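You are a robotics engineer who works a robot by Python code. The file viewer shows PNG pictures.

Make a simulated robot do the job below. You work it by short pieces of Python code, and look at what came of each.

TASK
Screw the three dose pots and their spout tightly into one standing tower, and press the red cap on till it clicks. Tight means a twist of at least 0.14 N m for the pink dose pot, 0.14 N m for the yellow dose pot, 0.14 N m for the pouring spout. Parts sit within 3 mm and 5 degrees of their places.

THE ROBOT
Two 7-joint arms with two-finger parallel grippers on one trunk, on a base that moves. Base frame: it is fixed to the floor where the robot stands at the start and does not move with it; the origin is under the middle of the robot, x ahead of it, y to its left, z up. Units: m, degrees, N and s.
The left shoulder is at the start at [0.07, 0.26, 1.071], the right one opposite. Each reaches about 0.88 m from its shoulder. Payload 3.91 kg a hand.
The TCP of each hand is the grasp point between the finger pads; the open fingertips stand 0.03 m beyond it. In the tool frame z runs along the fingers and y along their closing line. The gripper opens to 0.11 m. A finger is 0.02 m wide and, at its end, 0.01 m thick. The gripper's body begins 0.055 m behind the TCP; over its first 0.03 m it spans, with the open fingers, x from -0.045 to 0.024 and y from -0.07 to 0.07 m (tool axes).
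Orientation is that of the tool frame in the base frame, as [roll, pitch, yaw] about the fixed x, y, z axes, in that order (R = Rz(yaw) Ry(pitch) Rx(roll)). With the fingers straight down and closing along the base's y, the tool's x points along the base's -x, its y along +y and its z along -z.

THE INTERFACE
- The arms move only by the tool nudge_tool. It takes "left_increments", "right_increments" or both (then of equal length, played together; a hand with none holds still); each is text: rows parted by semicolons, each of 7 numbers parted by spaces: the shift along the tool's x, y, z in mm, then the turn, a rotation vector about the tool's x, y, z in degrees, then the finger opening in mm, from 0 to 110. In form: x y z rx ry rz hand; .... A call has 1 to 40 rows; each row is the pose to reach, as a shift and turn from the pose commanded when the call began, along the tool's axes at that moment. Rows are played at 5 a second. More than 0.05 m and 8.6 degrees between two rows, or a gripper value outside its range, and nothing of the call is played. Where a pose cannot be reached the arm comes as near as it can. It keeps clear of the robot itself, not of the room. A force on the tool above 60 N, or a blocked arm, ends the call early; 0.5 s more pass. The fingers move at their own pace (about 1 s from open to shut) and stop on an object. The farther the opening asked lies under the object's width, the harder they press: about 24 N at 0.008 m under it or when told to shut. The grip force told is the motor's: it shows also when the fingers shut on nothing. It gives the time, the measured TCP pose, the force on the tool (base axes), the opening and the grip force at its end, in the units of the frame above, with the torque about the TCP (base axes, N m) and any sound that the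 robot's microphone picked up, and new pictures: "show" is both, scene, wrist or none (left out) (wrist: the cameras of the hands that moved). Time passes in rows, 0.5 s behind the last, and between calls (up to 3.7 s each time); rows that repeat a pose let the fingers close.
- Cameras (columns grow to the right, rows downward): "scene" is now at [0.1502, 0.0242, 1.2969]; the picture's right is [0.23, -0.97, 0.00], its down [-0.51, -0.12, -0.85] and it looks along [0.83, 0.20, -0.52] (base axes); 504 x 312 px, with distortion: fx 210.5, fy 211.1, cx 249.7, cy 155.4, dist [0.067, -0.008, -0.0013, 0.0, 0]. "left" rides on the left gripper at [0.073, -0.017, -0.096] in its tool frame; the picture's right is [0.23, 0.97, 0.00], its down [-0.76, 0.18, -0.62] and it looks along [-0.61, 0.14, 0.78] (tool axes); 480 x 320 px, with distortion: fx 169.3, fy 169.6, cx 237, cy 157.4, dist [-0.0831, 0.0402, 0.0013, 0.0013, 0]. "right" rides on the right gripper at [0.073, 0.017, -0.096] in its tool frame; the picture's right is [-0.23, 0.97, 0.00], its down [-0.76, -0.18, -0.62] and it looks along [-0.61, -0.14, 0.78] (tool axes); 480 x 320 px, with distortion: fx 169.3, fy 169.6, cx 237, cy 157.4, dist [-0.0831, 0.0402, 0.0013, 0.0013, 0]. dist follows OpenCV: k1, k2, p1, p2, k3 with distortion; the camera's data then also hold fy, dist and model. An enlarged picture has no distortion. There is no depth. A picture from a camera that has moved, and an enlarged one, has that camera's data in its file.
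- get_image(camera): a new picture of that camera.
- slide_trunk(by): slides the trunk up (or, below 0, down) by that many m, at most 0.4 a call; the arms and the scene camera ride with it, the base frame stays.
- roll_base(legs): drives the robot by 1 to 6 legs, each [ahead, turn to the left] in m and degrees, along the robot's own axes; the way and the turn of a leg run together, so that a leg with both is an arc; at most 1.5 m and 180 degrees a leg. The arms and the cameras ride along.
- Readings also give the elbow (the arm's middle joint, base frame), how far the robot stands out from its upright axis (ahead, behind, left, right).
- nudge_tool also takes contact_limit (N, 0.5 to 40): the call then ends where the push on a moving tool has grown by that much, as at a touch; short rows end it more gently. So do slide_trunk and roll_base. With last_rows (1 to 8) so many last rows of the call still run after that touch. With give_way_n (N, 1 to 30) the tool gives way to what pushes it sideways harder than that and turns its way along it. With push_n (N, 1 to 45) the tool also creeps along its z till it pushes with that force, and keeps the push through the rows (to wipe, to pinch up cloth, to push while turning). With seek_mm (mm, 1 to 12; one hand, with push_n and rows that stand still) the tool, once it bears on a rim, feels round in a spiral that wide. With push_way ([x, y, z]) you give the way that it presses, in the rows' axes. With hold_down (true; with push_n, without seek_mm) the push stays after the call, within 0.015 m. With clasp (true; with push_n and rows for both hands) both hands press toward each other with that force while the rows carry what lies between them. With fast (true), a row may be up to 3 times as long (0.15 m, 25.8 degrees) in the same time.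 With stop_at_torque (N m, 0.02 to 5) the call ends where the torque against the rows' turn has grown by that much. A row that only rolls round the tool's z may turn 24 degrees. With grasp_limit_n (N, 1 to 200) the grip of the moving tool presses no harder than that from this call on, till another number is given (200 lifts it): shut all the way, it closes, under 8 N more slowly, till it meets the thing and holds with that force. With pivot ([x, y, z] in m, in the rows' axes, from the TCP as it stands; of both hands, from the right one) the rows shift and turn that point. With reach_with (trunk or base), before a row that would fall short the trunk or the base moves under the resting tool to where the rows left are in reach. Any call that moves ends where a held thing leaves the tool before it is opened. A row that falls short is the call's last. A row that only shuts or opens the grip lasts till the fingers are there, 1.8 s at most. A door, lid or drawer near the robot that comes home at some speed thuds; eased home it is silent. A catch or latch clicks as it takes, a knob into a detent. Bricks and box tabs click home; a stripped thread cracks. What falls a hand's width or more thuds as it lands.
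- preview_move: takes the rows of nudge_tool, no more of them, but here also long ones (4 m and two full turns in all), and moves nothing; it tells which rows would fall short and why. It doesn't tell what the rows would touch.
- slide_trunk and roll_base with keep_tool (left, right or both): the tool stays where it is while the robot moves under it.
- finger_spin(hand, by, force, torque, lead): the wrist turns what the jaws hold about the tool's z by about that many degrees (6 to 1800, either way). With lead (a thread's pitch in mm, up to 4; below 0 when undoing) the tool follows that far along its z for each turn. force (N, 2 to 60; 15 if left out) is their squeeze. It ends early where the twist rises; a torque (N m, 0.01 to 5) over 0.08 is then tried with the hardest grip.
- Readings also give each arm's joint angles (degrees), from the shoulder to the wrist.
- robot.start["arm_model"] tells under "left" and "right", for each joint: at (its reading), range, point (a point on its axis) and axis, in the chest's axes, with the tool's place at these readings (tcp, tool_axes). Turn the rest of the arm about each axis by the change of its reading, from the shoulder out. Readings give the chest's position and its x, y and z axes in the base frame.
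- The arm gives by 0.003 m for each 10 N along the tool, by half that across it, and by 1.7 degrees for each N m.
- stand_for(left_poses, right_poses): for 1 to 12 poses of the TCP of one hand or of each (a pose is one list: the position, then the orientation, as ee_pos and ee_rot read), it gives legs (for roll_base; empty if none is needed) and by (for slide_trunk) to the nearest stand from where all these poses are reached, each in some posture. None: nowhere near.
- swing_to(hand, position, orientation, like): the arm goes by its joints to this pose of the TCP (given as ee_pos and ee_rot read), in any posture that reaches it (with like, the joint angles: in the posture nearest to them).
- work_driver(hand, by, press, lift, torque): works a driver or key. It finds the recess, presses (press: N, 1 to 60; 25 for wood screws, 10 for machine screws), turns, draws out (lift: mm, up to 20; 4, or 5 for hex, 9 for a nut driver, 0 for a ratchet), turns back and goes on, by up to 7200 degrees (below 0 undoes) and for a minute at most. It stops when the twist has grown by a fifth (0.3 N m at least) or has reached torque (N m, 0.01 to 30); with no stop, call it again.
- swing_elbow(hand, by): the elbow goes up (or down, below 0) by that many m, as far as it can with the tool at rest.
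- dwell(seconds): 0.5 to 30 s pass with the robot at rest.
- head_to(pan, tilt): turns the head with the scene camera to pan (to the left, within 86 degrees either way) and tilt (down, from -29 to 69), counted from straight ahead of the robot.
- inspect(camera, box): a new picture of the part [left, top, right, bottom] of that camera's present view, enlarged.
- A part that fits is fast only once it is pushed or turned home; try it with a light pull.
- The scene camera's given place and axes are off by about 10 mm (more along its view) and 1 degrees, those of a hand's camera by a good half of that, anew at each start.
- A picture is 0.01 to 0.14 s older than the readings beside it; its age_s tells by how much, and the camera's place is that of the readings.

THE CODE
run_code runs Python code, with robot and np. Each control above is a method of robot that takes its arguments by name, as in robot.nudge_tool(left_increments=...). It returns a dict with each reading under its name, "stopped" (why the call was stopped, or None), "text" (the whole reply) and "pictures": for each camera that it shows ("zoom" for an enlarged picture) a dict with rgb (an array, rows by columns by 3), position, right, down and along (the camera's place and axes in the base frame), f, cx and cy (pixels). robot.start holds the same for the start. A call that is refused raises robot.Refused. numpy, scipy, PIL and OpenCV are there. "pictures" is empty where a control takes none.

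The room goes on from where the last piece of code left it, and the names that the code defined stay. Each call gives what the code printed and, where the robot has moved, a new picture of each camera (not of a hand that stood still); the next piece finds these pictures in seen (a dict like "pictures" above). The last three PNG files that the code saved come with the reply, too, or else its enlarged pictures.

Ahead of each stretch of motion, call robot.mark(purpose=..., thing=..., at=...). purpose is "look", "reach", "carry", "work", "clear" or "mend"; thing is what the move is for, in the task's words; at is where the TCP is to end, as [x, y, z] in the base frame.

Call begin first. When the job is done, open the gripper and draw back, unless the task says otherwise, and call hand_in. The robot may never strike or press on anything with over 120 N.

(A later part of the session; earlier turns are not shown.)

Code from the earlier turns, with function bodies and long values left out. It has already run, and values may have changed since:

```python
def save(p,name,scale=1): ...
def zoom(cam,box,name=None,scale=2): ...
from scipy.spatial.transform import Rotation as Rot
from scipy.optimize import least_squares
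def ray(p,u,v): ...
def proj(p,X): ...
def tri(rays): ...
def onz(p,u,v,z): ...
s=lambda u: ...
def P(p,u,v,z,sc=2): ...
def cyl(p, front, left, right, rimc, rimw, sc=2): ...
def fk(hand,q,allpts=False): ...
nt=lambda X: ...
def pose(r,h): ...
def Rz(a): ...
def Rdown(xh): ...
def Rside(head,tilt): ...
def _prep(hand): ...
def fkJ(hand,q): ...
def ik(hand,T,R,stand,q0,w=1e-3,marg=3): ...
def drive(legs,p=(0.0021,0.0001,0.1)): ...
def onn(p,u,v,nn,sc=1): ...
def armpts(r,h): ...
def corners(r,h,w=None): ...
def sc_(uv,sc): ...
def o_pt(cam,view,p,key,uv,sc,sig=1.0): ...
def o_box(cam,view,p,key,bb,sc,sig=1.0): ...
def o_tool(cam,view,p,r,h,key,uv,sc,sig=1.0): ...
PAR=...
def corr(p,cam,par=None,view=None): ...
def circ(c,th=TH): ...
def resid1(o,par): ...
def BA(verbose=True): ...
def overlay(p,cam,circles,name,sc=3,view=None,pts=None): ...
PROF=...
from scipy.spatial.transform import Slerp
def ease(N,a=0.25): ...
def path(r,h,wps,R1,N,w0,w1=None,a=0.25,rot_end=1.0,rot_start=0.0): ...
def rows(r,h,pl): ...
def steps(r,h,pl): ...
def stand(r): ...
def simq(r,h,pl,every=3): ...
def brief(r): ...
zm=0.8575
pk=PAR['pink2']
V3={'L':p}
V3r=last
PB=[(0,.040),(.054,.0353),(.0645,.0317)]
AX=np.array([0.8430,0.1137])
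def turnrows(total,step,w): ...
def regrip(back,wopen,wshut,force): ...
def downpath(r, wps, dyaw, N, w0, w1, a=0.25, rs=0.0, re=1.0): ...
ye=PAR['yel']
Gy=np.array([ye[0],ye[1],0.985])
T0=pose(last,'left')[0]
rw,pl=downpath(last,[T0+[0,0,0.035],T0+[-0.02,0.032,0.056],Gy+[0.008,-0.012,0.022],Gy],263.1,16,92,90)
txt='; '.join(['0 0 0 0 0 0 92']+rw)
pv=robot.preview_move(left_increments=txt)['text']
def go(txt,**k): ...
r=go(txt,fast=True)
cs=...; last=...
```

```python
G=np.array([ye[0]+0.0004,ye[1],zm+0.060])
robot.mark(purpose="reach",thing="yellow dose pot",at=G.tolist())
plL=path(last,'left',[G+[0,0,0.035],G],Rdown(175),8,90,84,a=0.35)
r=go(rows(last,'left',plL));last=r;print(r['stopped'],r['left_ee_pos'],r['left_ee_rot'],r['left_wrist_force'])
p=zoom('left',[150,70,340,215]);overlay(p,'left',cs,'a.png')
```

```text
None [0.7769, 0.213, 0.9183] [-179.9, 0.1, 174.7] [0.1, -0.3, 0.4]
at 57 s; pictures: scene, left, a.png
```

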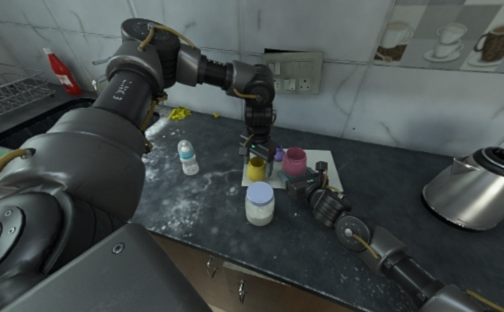

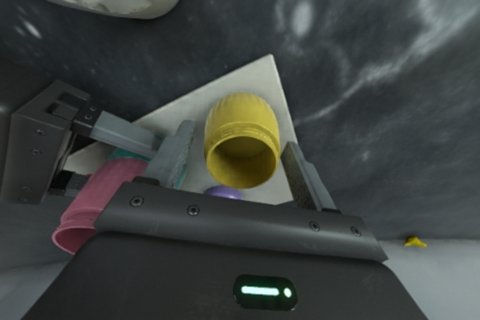

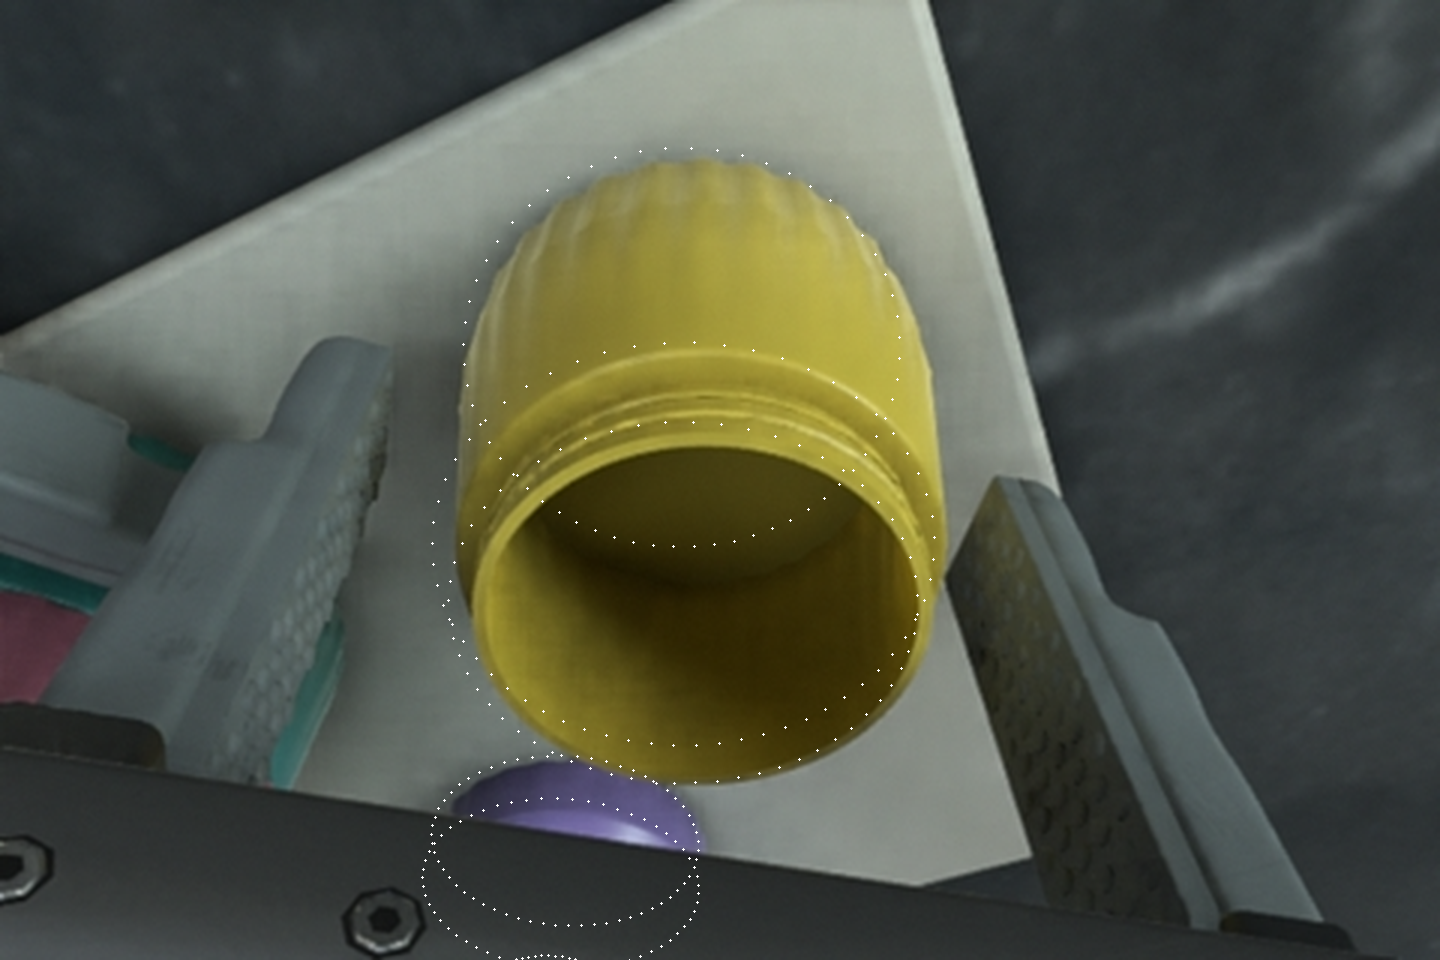

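```python
def fitc(p,cam,bb,c0,sc=3,fixz=False):
    q=corr(p,cam);dat=sc_([np.nan if b_ is None else b_ for b_ in bb],sc)
    def f(x):
        uv=proj(q,circ(np.r_[x[:2],c0[2] if fixz else x[2],c0[3]]));e=np.array([uv[:,0].min(),uv[:,0].max(),uv[:,1].min(),uv[:,1].max()])-dat;return np.r_[e[~np.isnan(e)],(x[2]-c0[2])*1]
    so=least_squares(f,c0[:3],x_scale=.001);return so.x,so.fun
def intool(r,X): T,R=pose(r,'left');return R.T@(X-T)*1000
for fz in (0,1):
    X,e=fitc(p,'left',(473,933,428,785),ye,fixz=fz);print(X,e,intool(last,X))
    X,e=fitc(V3['L'],'left',(428,948,353,766),pk,fixz=fz);print('pink',X,e,intool(V3r,X))
```

```text
[0.7796 0.2161 0.9207] [-0.3148  0.3124  0.3603 -0.4681 -0.0012] [-2.4389  3.3114 -2.3923]
pink [0.9494 0.0858 0.9232] [-0.0826  0.082   0.0907 -0.1218  0.0014] [0.2532 0.1983 0.2002]
[0.7788 0.2159 0.9219] [-1.2208  1.2066  0.0405  0.4852  0.    ] [-1.6568  3.0834 -3.6128]
pink [0.9502 0.086  0.9218] [ 1.0059 -0.9883  0.4546 -1.3104  0.    ] [-0.5471  0.4138  1.6359]
at 57 s; pictures: none, as the robot has not moved
```

```python
r=go('-1.7 2.7 0 0 0 0 80; -1.7 2.7 0 0 0 0 48',grasp_limit_n=14);last=r
print(r['left_ee_pos'],r['left_gripper_width'],r['left_grasp_force'],r['left_wrist_force'],r['stopped'])
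if 0.06<r['left_gripper_width']<0.072 and r['left_grasp_force']>6:
    G=pose(last,'left')[0];H=np.r_[AX,0.963+0.061+0.016]
    robot.mark(purpose="carry",thing="yellow dose pot",at=H.tolist())
    plL=path(last,'left',[G+[0,0,0.07],G+[0.017,-0.027,0.124],H],Rdown(175),12,48,48,a=0.35)
    r=go(rows(last,'left',plL));last=r;brief(r)
    V9={'S':zoom('scene',[262,118,335,182]),'L':zoom('left',[170,60,320,195]),'R':zoom('right',[60,0,340,180])};V9r=last
    T,R=pose(last,'left')
    cs=[np.r_[AX,0.8985+h,r_] for h,r_ in PB]+[np.r_[T[:2],T[2]-0.061+h,r_] for h,r_ in [(0,.035),(.054,.031),(.0645,.0272)]]
    overlay(V9['R'],'right',cs,'a.png',2);overlay(V9['S'],'scene',cs,'b.png');overlay(V9['L'],'left',cs,'c.png')
```

```text
[0.7797, 0.2161, 0.9168] 0.0661 14.2 [0.3, -0.7, 0.3] None
t: 61.9
left_ee_pos: [0.8426, 0.1132, 1.041]
left_ee_rot: [179.8, -0.2, 175.0]
left_wrist_force: [-1.0, 0.3, 0.2]
left_ft_torque: [0.02, -0.02, 0.0]
left_gripper_width: 0.066
left_grasp_force: 13.9
left_joint angles: [115.8, 30.2, -120.8, 84.7, -75.3, 23.6, 142.1]
left_elbow: [0.6533, 0.2573, 1.346]
right_ee_pos: [0.8343, 0.1007, 0.8886]
right_ee_rot: [179.6, -73.4, 55.0]
right_wrist_force: [-0.2, -0.4, -0.2]
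right_ft_torque: [-0.01, -0.01, -0.03]
right_gripper_width: 0.0812
right_grasp_force: 23.9
right_joint angles: [55.0, -12.6, -85.6, 57.5, -0.9, -13.8, -122.9]
right_elbow: [0.5844, -0.3139, 1.0056]
left joints allow a turn about the tool's z of: [320.0, -30.0]
robot x, y, heading: [0.2269, -0.1331, -5.6]
chest position: [0.23, -0.1317, 1.2106]
stops so far: 1
at 62 s; pictures: scene, left, a.png, b.png, c.png
```

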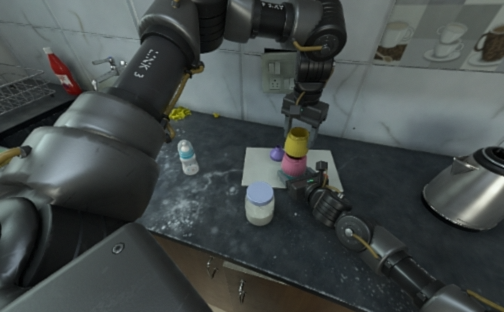

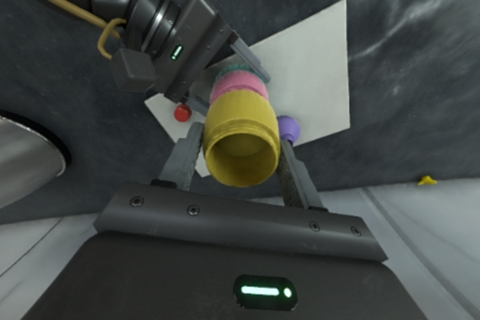

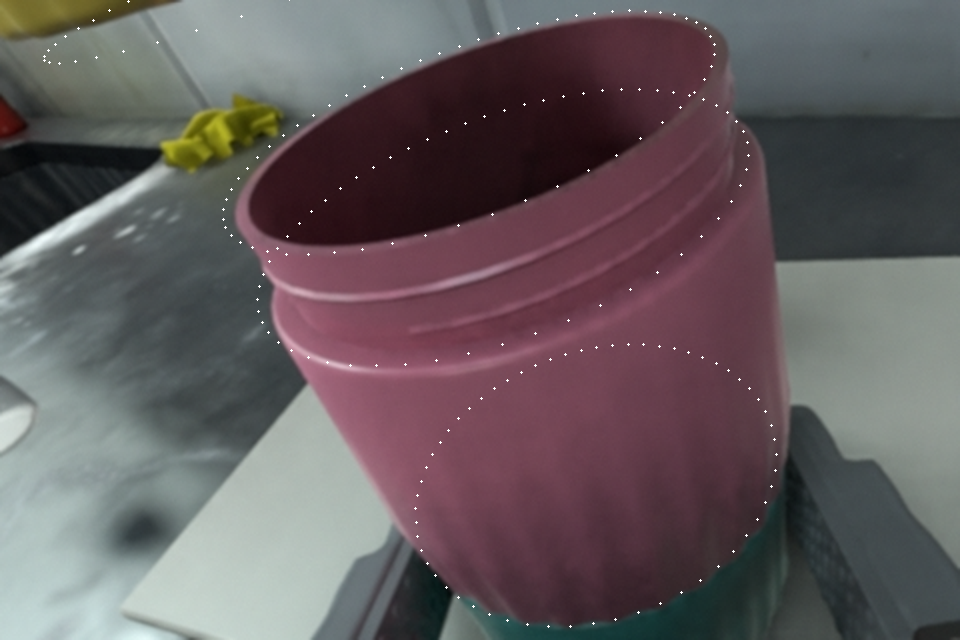

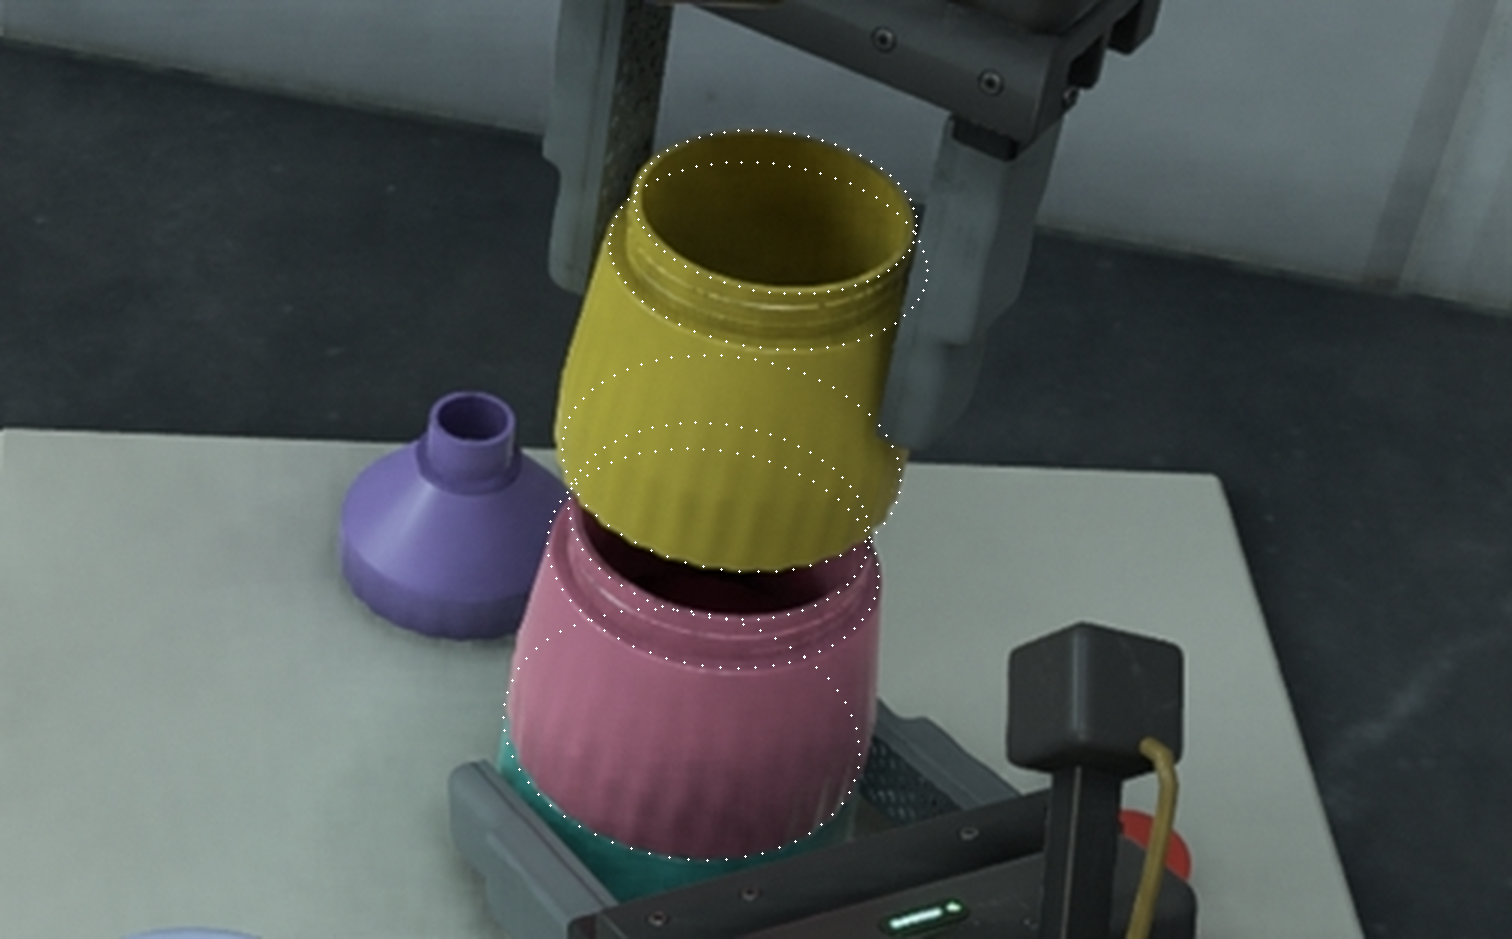

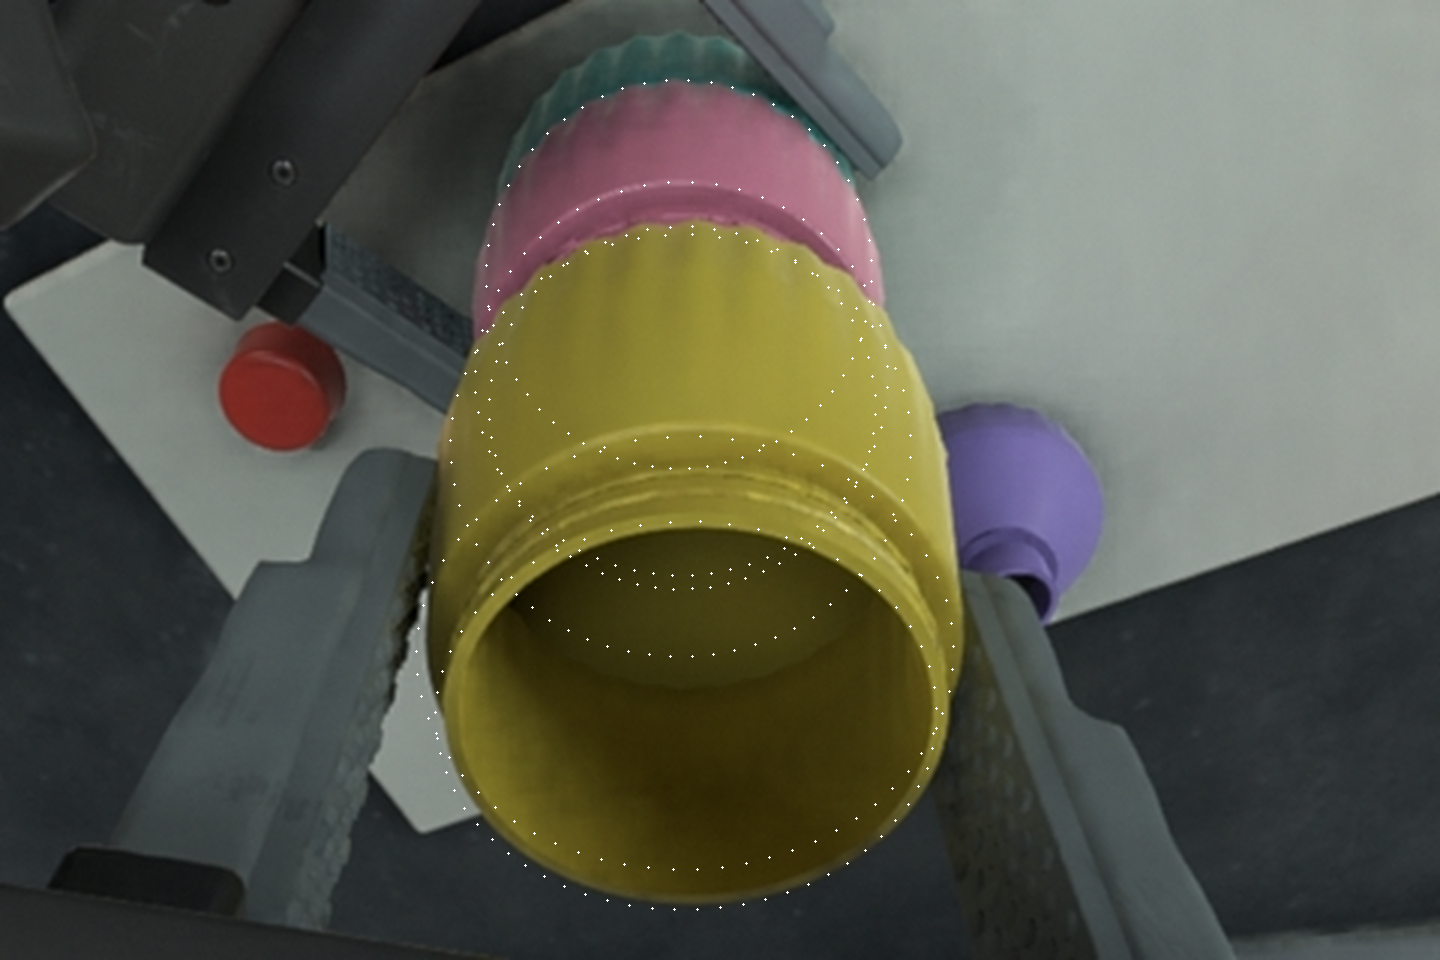

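```python
A2=np.array([0.8433,0.1131])
robot.mark(purpose="carry",thing="yellow dose pot",at=[*A2.tolist(),1.018])
plL=path(last,'left',[np.r_[A2,1.033],np.r_[A2,1.0125]],Rdown(175),10,48,48,a=0.2,rot_end=0.4)
r=go(rows(last,'left',plL),contact_limit=4);last=r;print(r['stopped'],r['left_ee_pos'],r['left_wrist_force'],r['left_ft_torque'])
if r['left_ee_pos'][2]<1.0208:
    robot.mark(purpose="work",thing="yellow dose pot",at=[*A2.tolist(),1.014])
    r=go(turnrows(305,22,48),push_n=3,stop_at_torque=0.16);last=r;brief(r)
zoom('right',[60,0,340,180],'a.png',2);zoom('scene',[262,118,335,182],'b.png',2);
```

```text
stopped in row 10 (left hand): the force on the tool changed by as much as was asked; the commanded pose now lies on the row's line, as far along as the tool got [0.844, 0.1142, 1.0167] [0.6, -0.5, 0.3] [0.01, -0.01, 0.0]
t: 68.2
left_ee_pos: [0.8442, 0.1161, 1.0139]
left_ee_rot: [-180.0, -0.2, -130.0]
left_wrist_force: [-1.9, 1.5, 3.1]
left_ft_torque: [0.11, 0.08, -0.01]
left_gripper_width: 0.066
left_grasp_force: 14.1
left_joint angles: [124.2, 22.4, -147.9, 89.7, -46.6, 31.6, -151.1]
left_elbow: [0.6464, 0.2186, 1.3899]
right_ee_pos: [0.8342, 0.1008, 0.8886]
right_ee_rot: [179.7, -73.2, 54.7]
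right_wrist_force: [1.8, -1.4, 0.6]
right_ft_torque: [0.09, 0.01, -0.03]
right_gripper_width: 0.0812
right_grasp_force: 24.1
right_joint angles: [55.0, -12.7, -85.6, 57.4, -0.8, -13.8, -122.9]
right_elbow: [0.5844, -0.3139, 1.0056]
left joints allow a turn about the tool's z of: [20.0, -330.0]
robot x, y, heading: [0.2269, -0.1331, -5.6]
chest position: [0.2295, -0.1314, 1.2106]
stops so far: 1
at 68 s; pictures: scene, left, a.png, b.png
```

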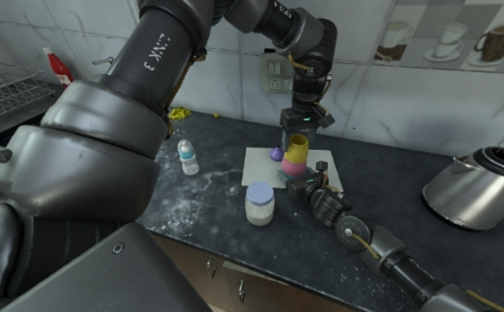

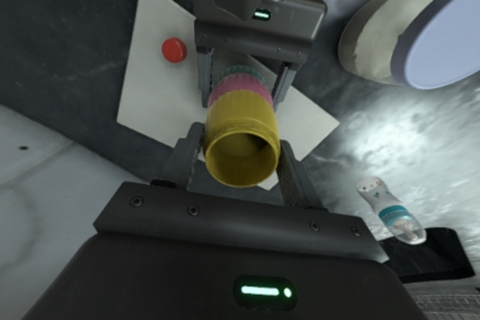

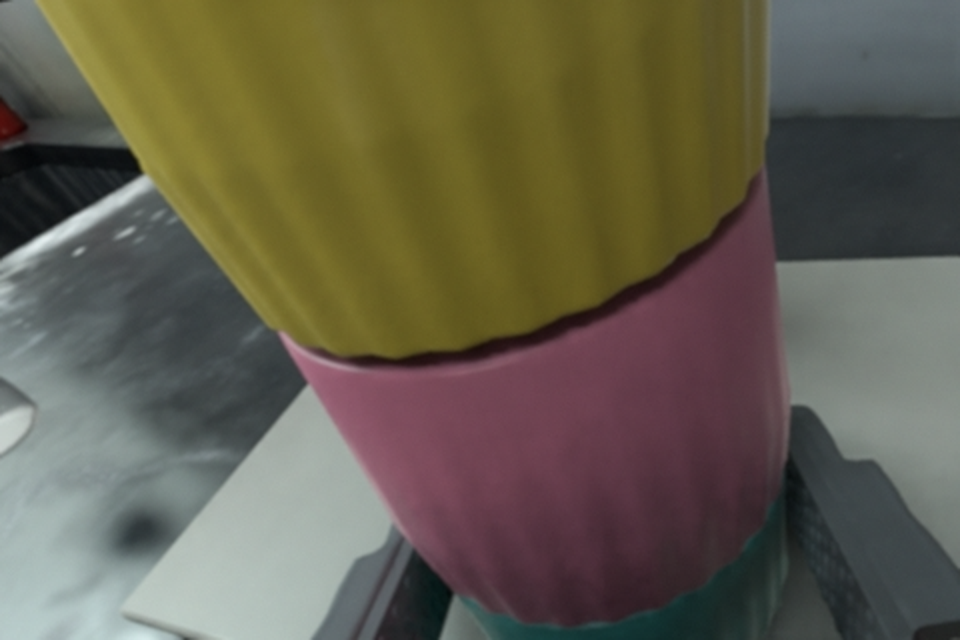

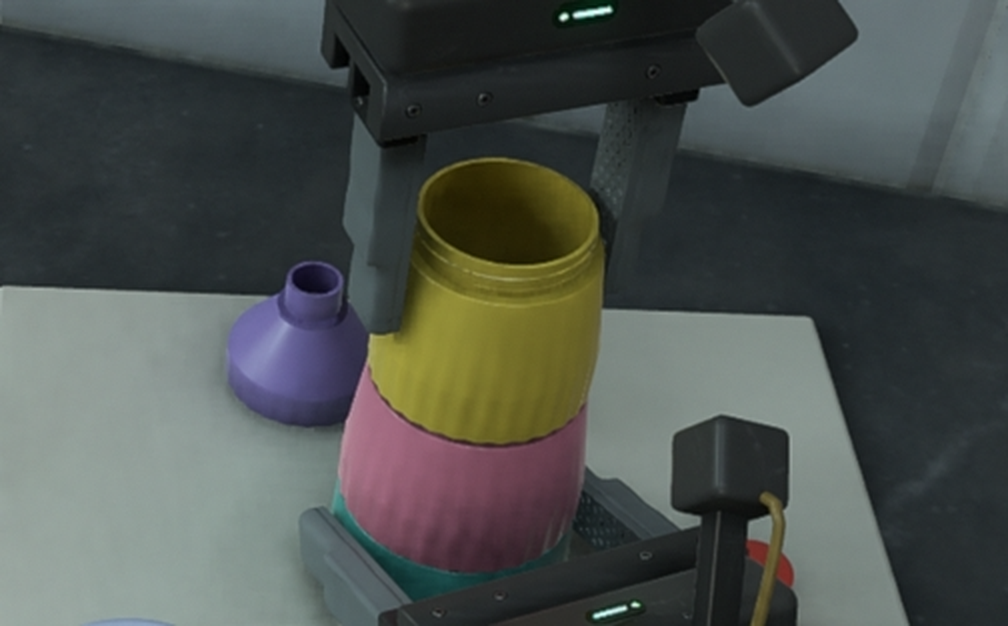

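```python
def finishrows(fastdeg,w,slow=3.0,N=40):
    st=[6,14];
    while sum(st)<fastdeg-22: st.append(min(18,fastdeg-22-sum(st)+6))
    st+=[10,6]+[slow]*(N-len(st)-2)
    return '; '.join(f'0 0 0 0 0 {a:.1f} {w}' for a in np.cumsum(st)),sum(st)
r=regrip(180,78,48,14);last=r;print(r['stopped'],r['left_ee_pos'],r['left_ee_rot'],r['left_gripper_width'],r['left_grasp_force'],r['left_wrist_force'],r['left_ft_torque'])
txt,tot=finishrows(90,48);print(tot)
if not r['stopped']:
    r=go(txt,push_n=3,stop_at_torque=0.19);last=r;brief(r)
    zoom('right',[60,0,340,180],'a.png',2);zoom('scene',[262,118,335,182],'b.png',2)
```

```text
None [0.8446, 0.1146, 1.0127] [-180.0, 0.3, 50.3] 0.0666 12.5 [-2.6, 0.2, -0.6] [0.0, 0.09, -0.02]
189.0
t: 78.3
left_ee_pos: [0.843, 0.1136, 1.011]
left_ee_rot: [179.5, -0.1, -83.0]
left_wrist_force: [0.0, 0.0, 0.9]
left_ft_torque: [0.01, 0.02, -0.05]
left_gripper_width: 0.0666
left_grasp_force: 12.3
left_joint angles: [119.7, 26.3, -137.1, 87.7, -58.1, 28.2, -109.3]
left_elbow: [0.6473, 0.2394, 1.3635]
right_ee_pos: [0.8338, 0.1026, 0.8884]
right_ee_rot: [179.9, -73.5, 54.5]
right_wrist_force: [0.3, 0.3, 0.0]
right_ft_torque: [0.03, -0.03, 0.06]
right_gripper_width: 0.0812
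right_grasp_force: 24.2
right_joint angles: [54.9, -12.8, -85.6, 57.3, -0.6, -13.9, -123.0]
right_elbow: [0.5785, -0.3127, 1.0071]
left joints allow a turn about the tool's z of: [60.0, -290.0]
robot x, y, heading: [0.2269, -0.1331, -5.6]
chest position: [0.2299, -0.1319, 1.2104]
stops so far: 1
stopped in row 22 (left hand): the torque grew by the amount asked; the commanded pose is now the measured one
at 78 s; pictures: scene, left, a.png, b.png
```

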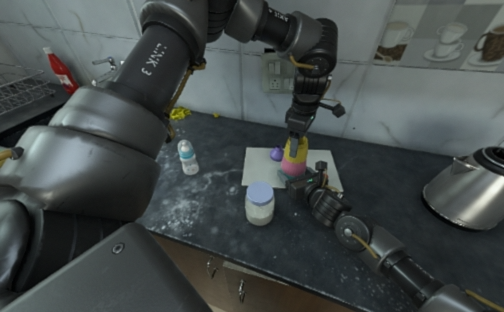

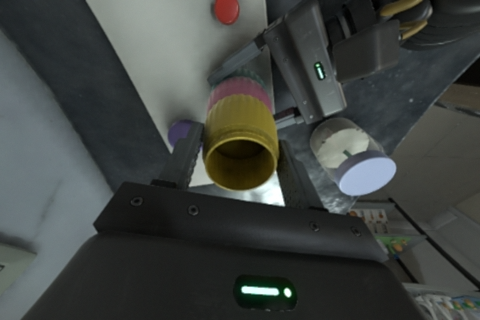

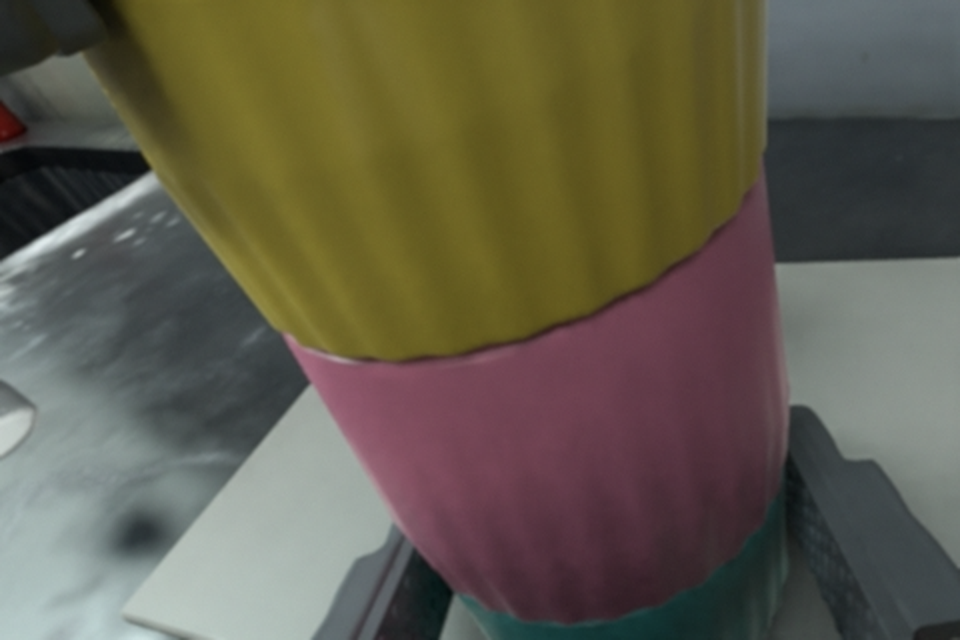

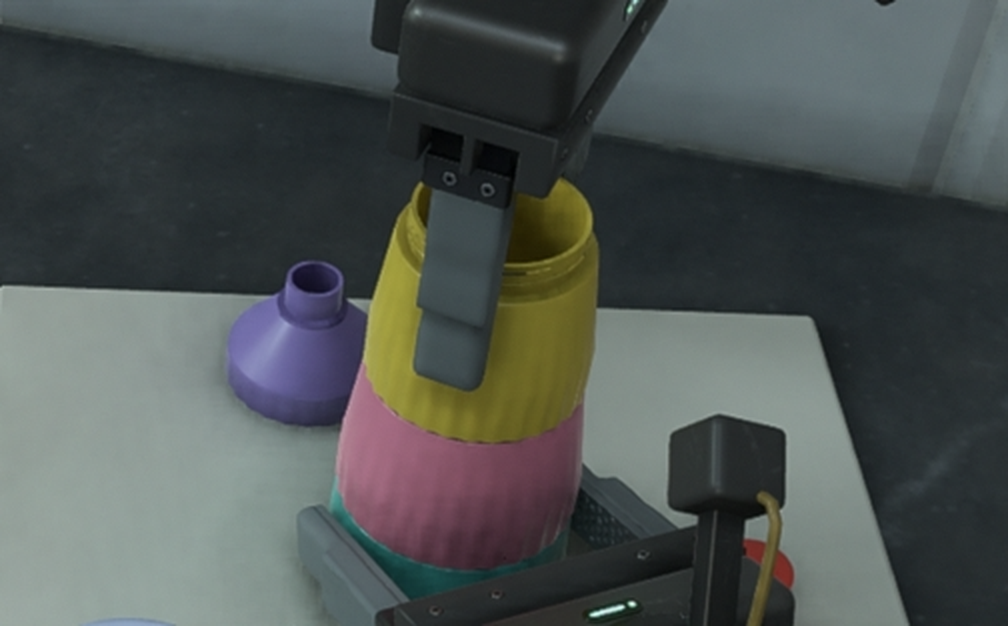

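```python
sp=PAR['spout'];Gs=np.array([sp[0],sp[1]+0.001,0.955]);T0=pose(last,'left')[0]
rw,pl=downpath(last,[T0+[0,0,0.03],T0+[0.018,0.027,0.05],Gs+[-0.004,-0.006,0.075],Gs+[0,0,0.04],Gs],143,15,86,82,re=0.55)
txt='; '.join(['0 0 0 0 0 0 86']+rw)
simq(last,'left',pl,2)
pv=robot.preview_move(left_increments=txt)['text'];print(pv,steps(last,'left',pl))
if 'every row' in pv:
    robot.mark(purpose="reach",thing="pouring spout",at=Gs.tolist())
    r=go(txt,fast=True)
    if r:
        last=r;brief(r)
        cs=[PAR[k] for k in ('spout','cap')]+[np.r_[PAR[k][:2],zm+h,r_] for k in ('spout','cap') for h,r_ in PROF[k]]+[np.r_[AX,1.017,.0272]]
        V10={'L':zoom('left',[160,40,330,180]),'S':zoom('scene',[255,115,335,182])};V10r=last;overlay(V10['L'],'left',cs,'a.png');overlay(V10['S'],'scene',cs,'b.png')
```

```text
0 [0.843 0.114 1.014] [ 120.   27. -136.   89.  -59.   27. -106.] 0.0 elb [0.65 0.24 1.37] j5 n,z 0.803 1.273
2 [0.843 0.114 1.036] [ 121.   28. -132.   88.  -64.   28.  -83.] 0.0 elb [0.65 0.24 1.37] j5 n,z 0.802 1.294
4 [0.857 0.135 1.06 ] [ 120.   29. -128.   81.  -72.   29.  -48.] 0.0 elb [0.65 0.25 1.36] j5 n,z 0.823 1.318
6 [0.88  0.169 1.054] [ 116.   30. -124.   70.  -78.   27.  -13.] 0.0 elb [0.65 0.26 1.34] j5 n,z 0.859 1.313
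8 [0.898 0.198 1.033] [ 111.   30. -124.   61.  -79.   27.    4.] 0.0 elb [0.66 0.26 1.32] j5 n,z 0.889 1.292
10 [0.903 0.205 0.997] [ 107.   31. -124.   60.  -76.   25.    3.] 0.0 elb [0.67 0.26 1.3 ] j5 n,z 0.897 1.257
12 [0.903 0.205 0.966] [ 104.   31. -124.   60.  -73.   24.    5.] 0.0 elb [0.67 0.26 1.28] j5 n,z 0.899 1.227
14 [0.903 0.205 0.955] [ 103.   31. -124.   60.  -72.   23.    5.] 0.0 elb [0.67 0.26 1.27] j5 n,z 0.899 1.216
every row is in reach (np.float64(0.023130961033593165), np.float64(23.111111111111114))
t: 82.3
left_ee_pos: [0.9044, 0.2053, 0.9527]
left_ee_rot: [-179.9, 0.6, 60.5]
left_wrist_force: [-0.1, 0.1, 0.1]
left_ft_torque: [-0.01, -0.01, 0.02]
left_gripper_width: 0.0833
left_grasp_force: 0.1
left_joint angles: [104.7, 29.9, -129.5, 60.7, -67.4, 27.0, 7.8]
left_elbow: [0.6731, 0.255, 1.2791]
right_ee_pos: [0.8338, 0.1027, 0.8883]
right_ee_rot: [179.7, -73.5, 54.6]
right_wrist_force: [-0.1, -0.3, 0.1]
right_ft_torque: [0.03, -0.05, -0.02]
right_gripper_width: 0.0812
right_grasp_force: 23.7
right_joint angles: [54.9, -12.8, -85.6, 57.3, -0.4, -14.0, -123.0]
right_elbow: [0.5808, -0.3134, 1.0059]
left joints allow a turn about the tool's z of: [190.0, -170.0]
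robot x, y, heading: [0.2269, -0.1331, -5.6]
chest position: [0.2299, -0.1317, 1.2109]
stops so far: 1
at 82 s; pictures: scene, left, a.png, b.png
```

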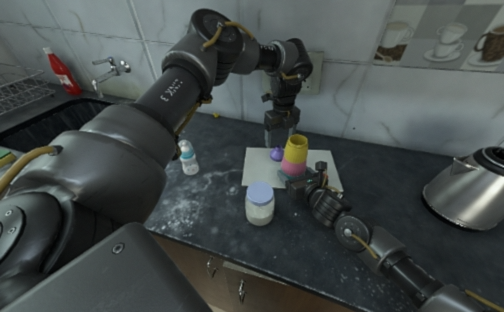

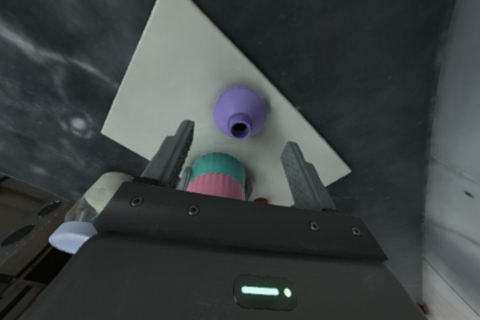

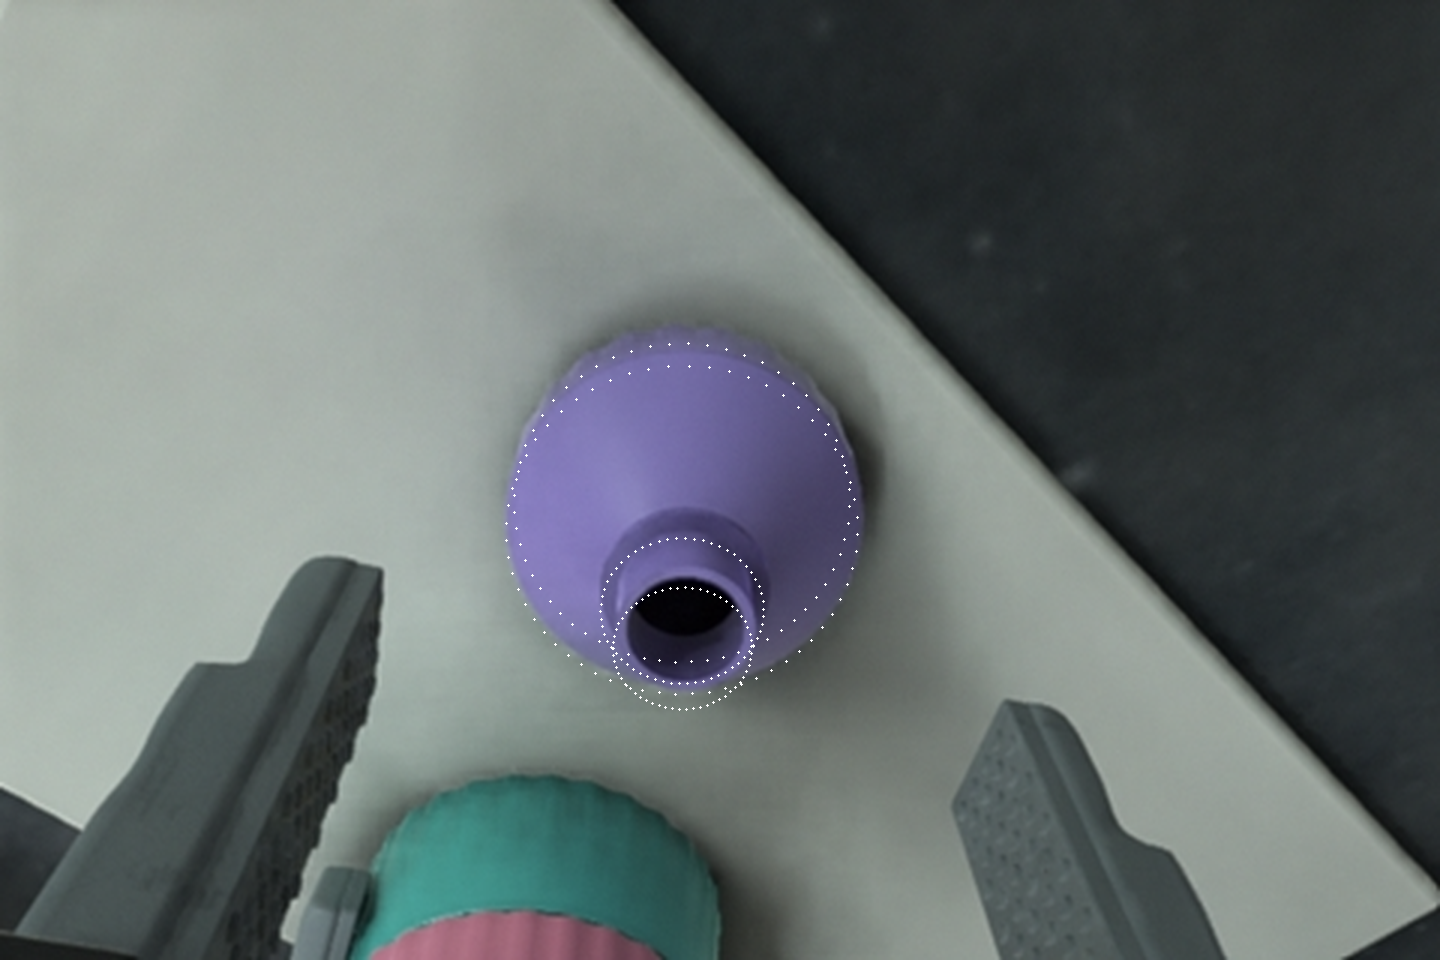

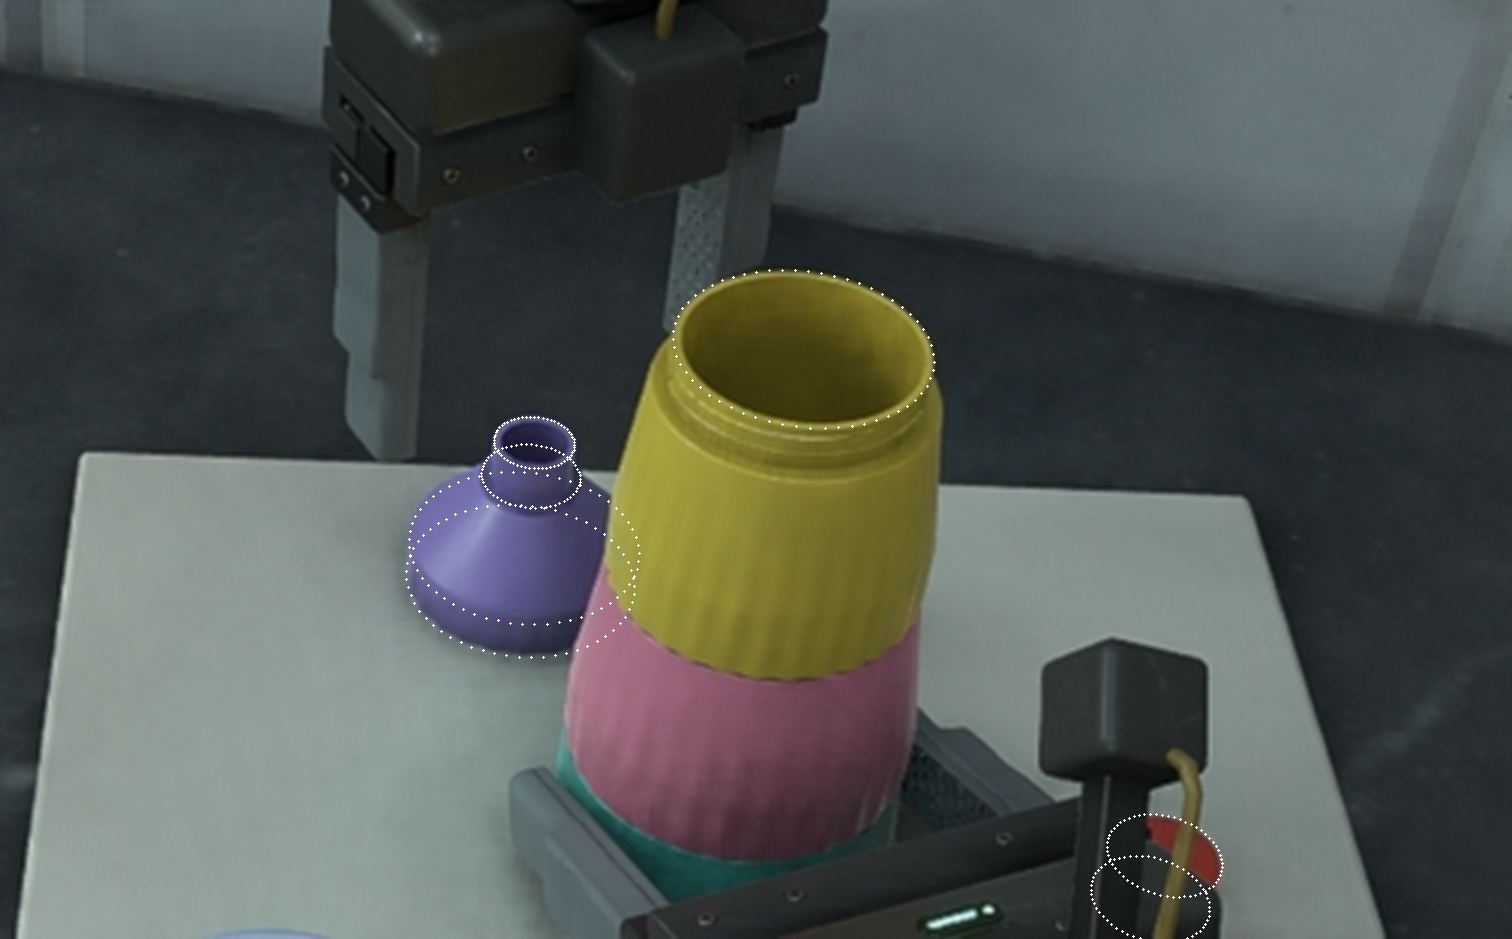

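```python
X1,e=fitc(V10['L'],'left',(614,754,566,690),sp,fixz=1);print(X1,e,intool(last,X1))
X2,e=fitc(V10['L'],'left',(506,863,350,None),np.r_[sp[:2],zm+.0135,.0305],fixz=1);print(X2,e,intool(last,X2))
G=np.r_[(X1[:2]+X2[:2])/2,zm+0.0335]
robot.mark(purpose="reach",thing="pouring spout",at=G.tolist())
Rg=Slerp([0,1],Rot.from_matrix([pose(last,'left')[1],Rdown(60)]))(0.6).as_matrix()
plL=path(last,'left',[G+[0,0,0.03],G],Rg,8,82,76,a=0.35)
r=go(rows(last,'left',plL));last=r;print(r['stopped'],r['left_ee_pos'],r['left_ee_rot'],r['left_wrist_force'])
p=zoom('left',[170,90,320,205]);T,R=pose(last,'left')
cs=[np.r_[T[:2],zm+h,r_] for h,r_ in [(0,.0305),(.0135,.0305),(.0485,.0106)]]
overlay(p,'left',cs,'a.png');overlay(zoom('scene',[255,125,315,172]),'scene',cs,'b.png')
```

```text
[0.9045 0.2076 0.906 ] [-0.1655  0.1648 -0.0775  0.1066  0.    ] [ 2.5361 -0.9053 46.6943]
[0.9047 0.2075 0.871 ] [ 0.9412 -0.9332 -0.1608  0.    ] [ 2.9082 -0.6571 81.6753]
None [0.9031, 0.2063, 0.8907] [-179.7, 0.1, 60.1] [0.3, -0.2, -0.4]
at 84 s; pictures: scene, left, a.png, b.png
```

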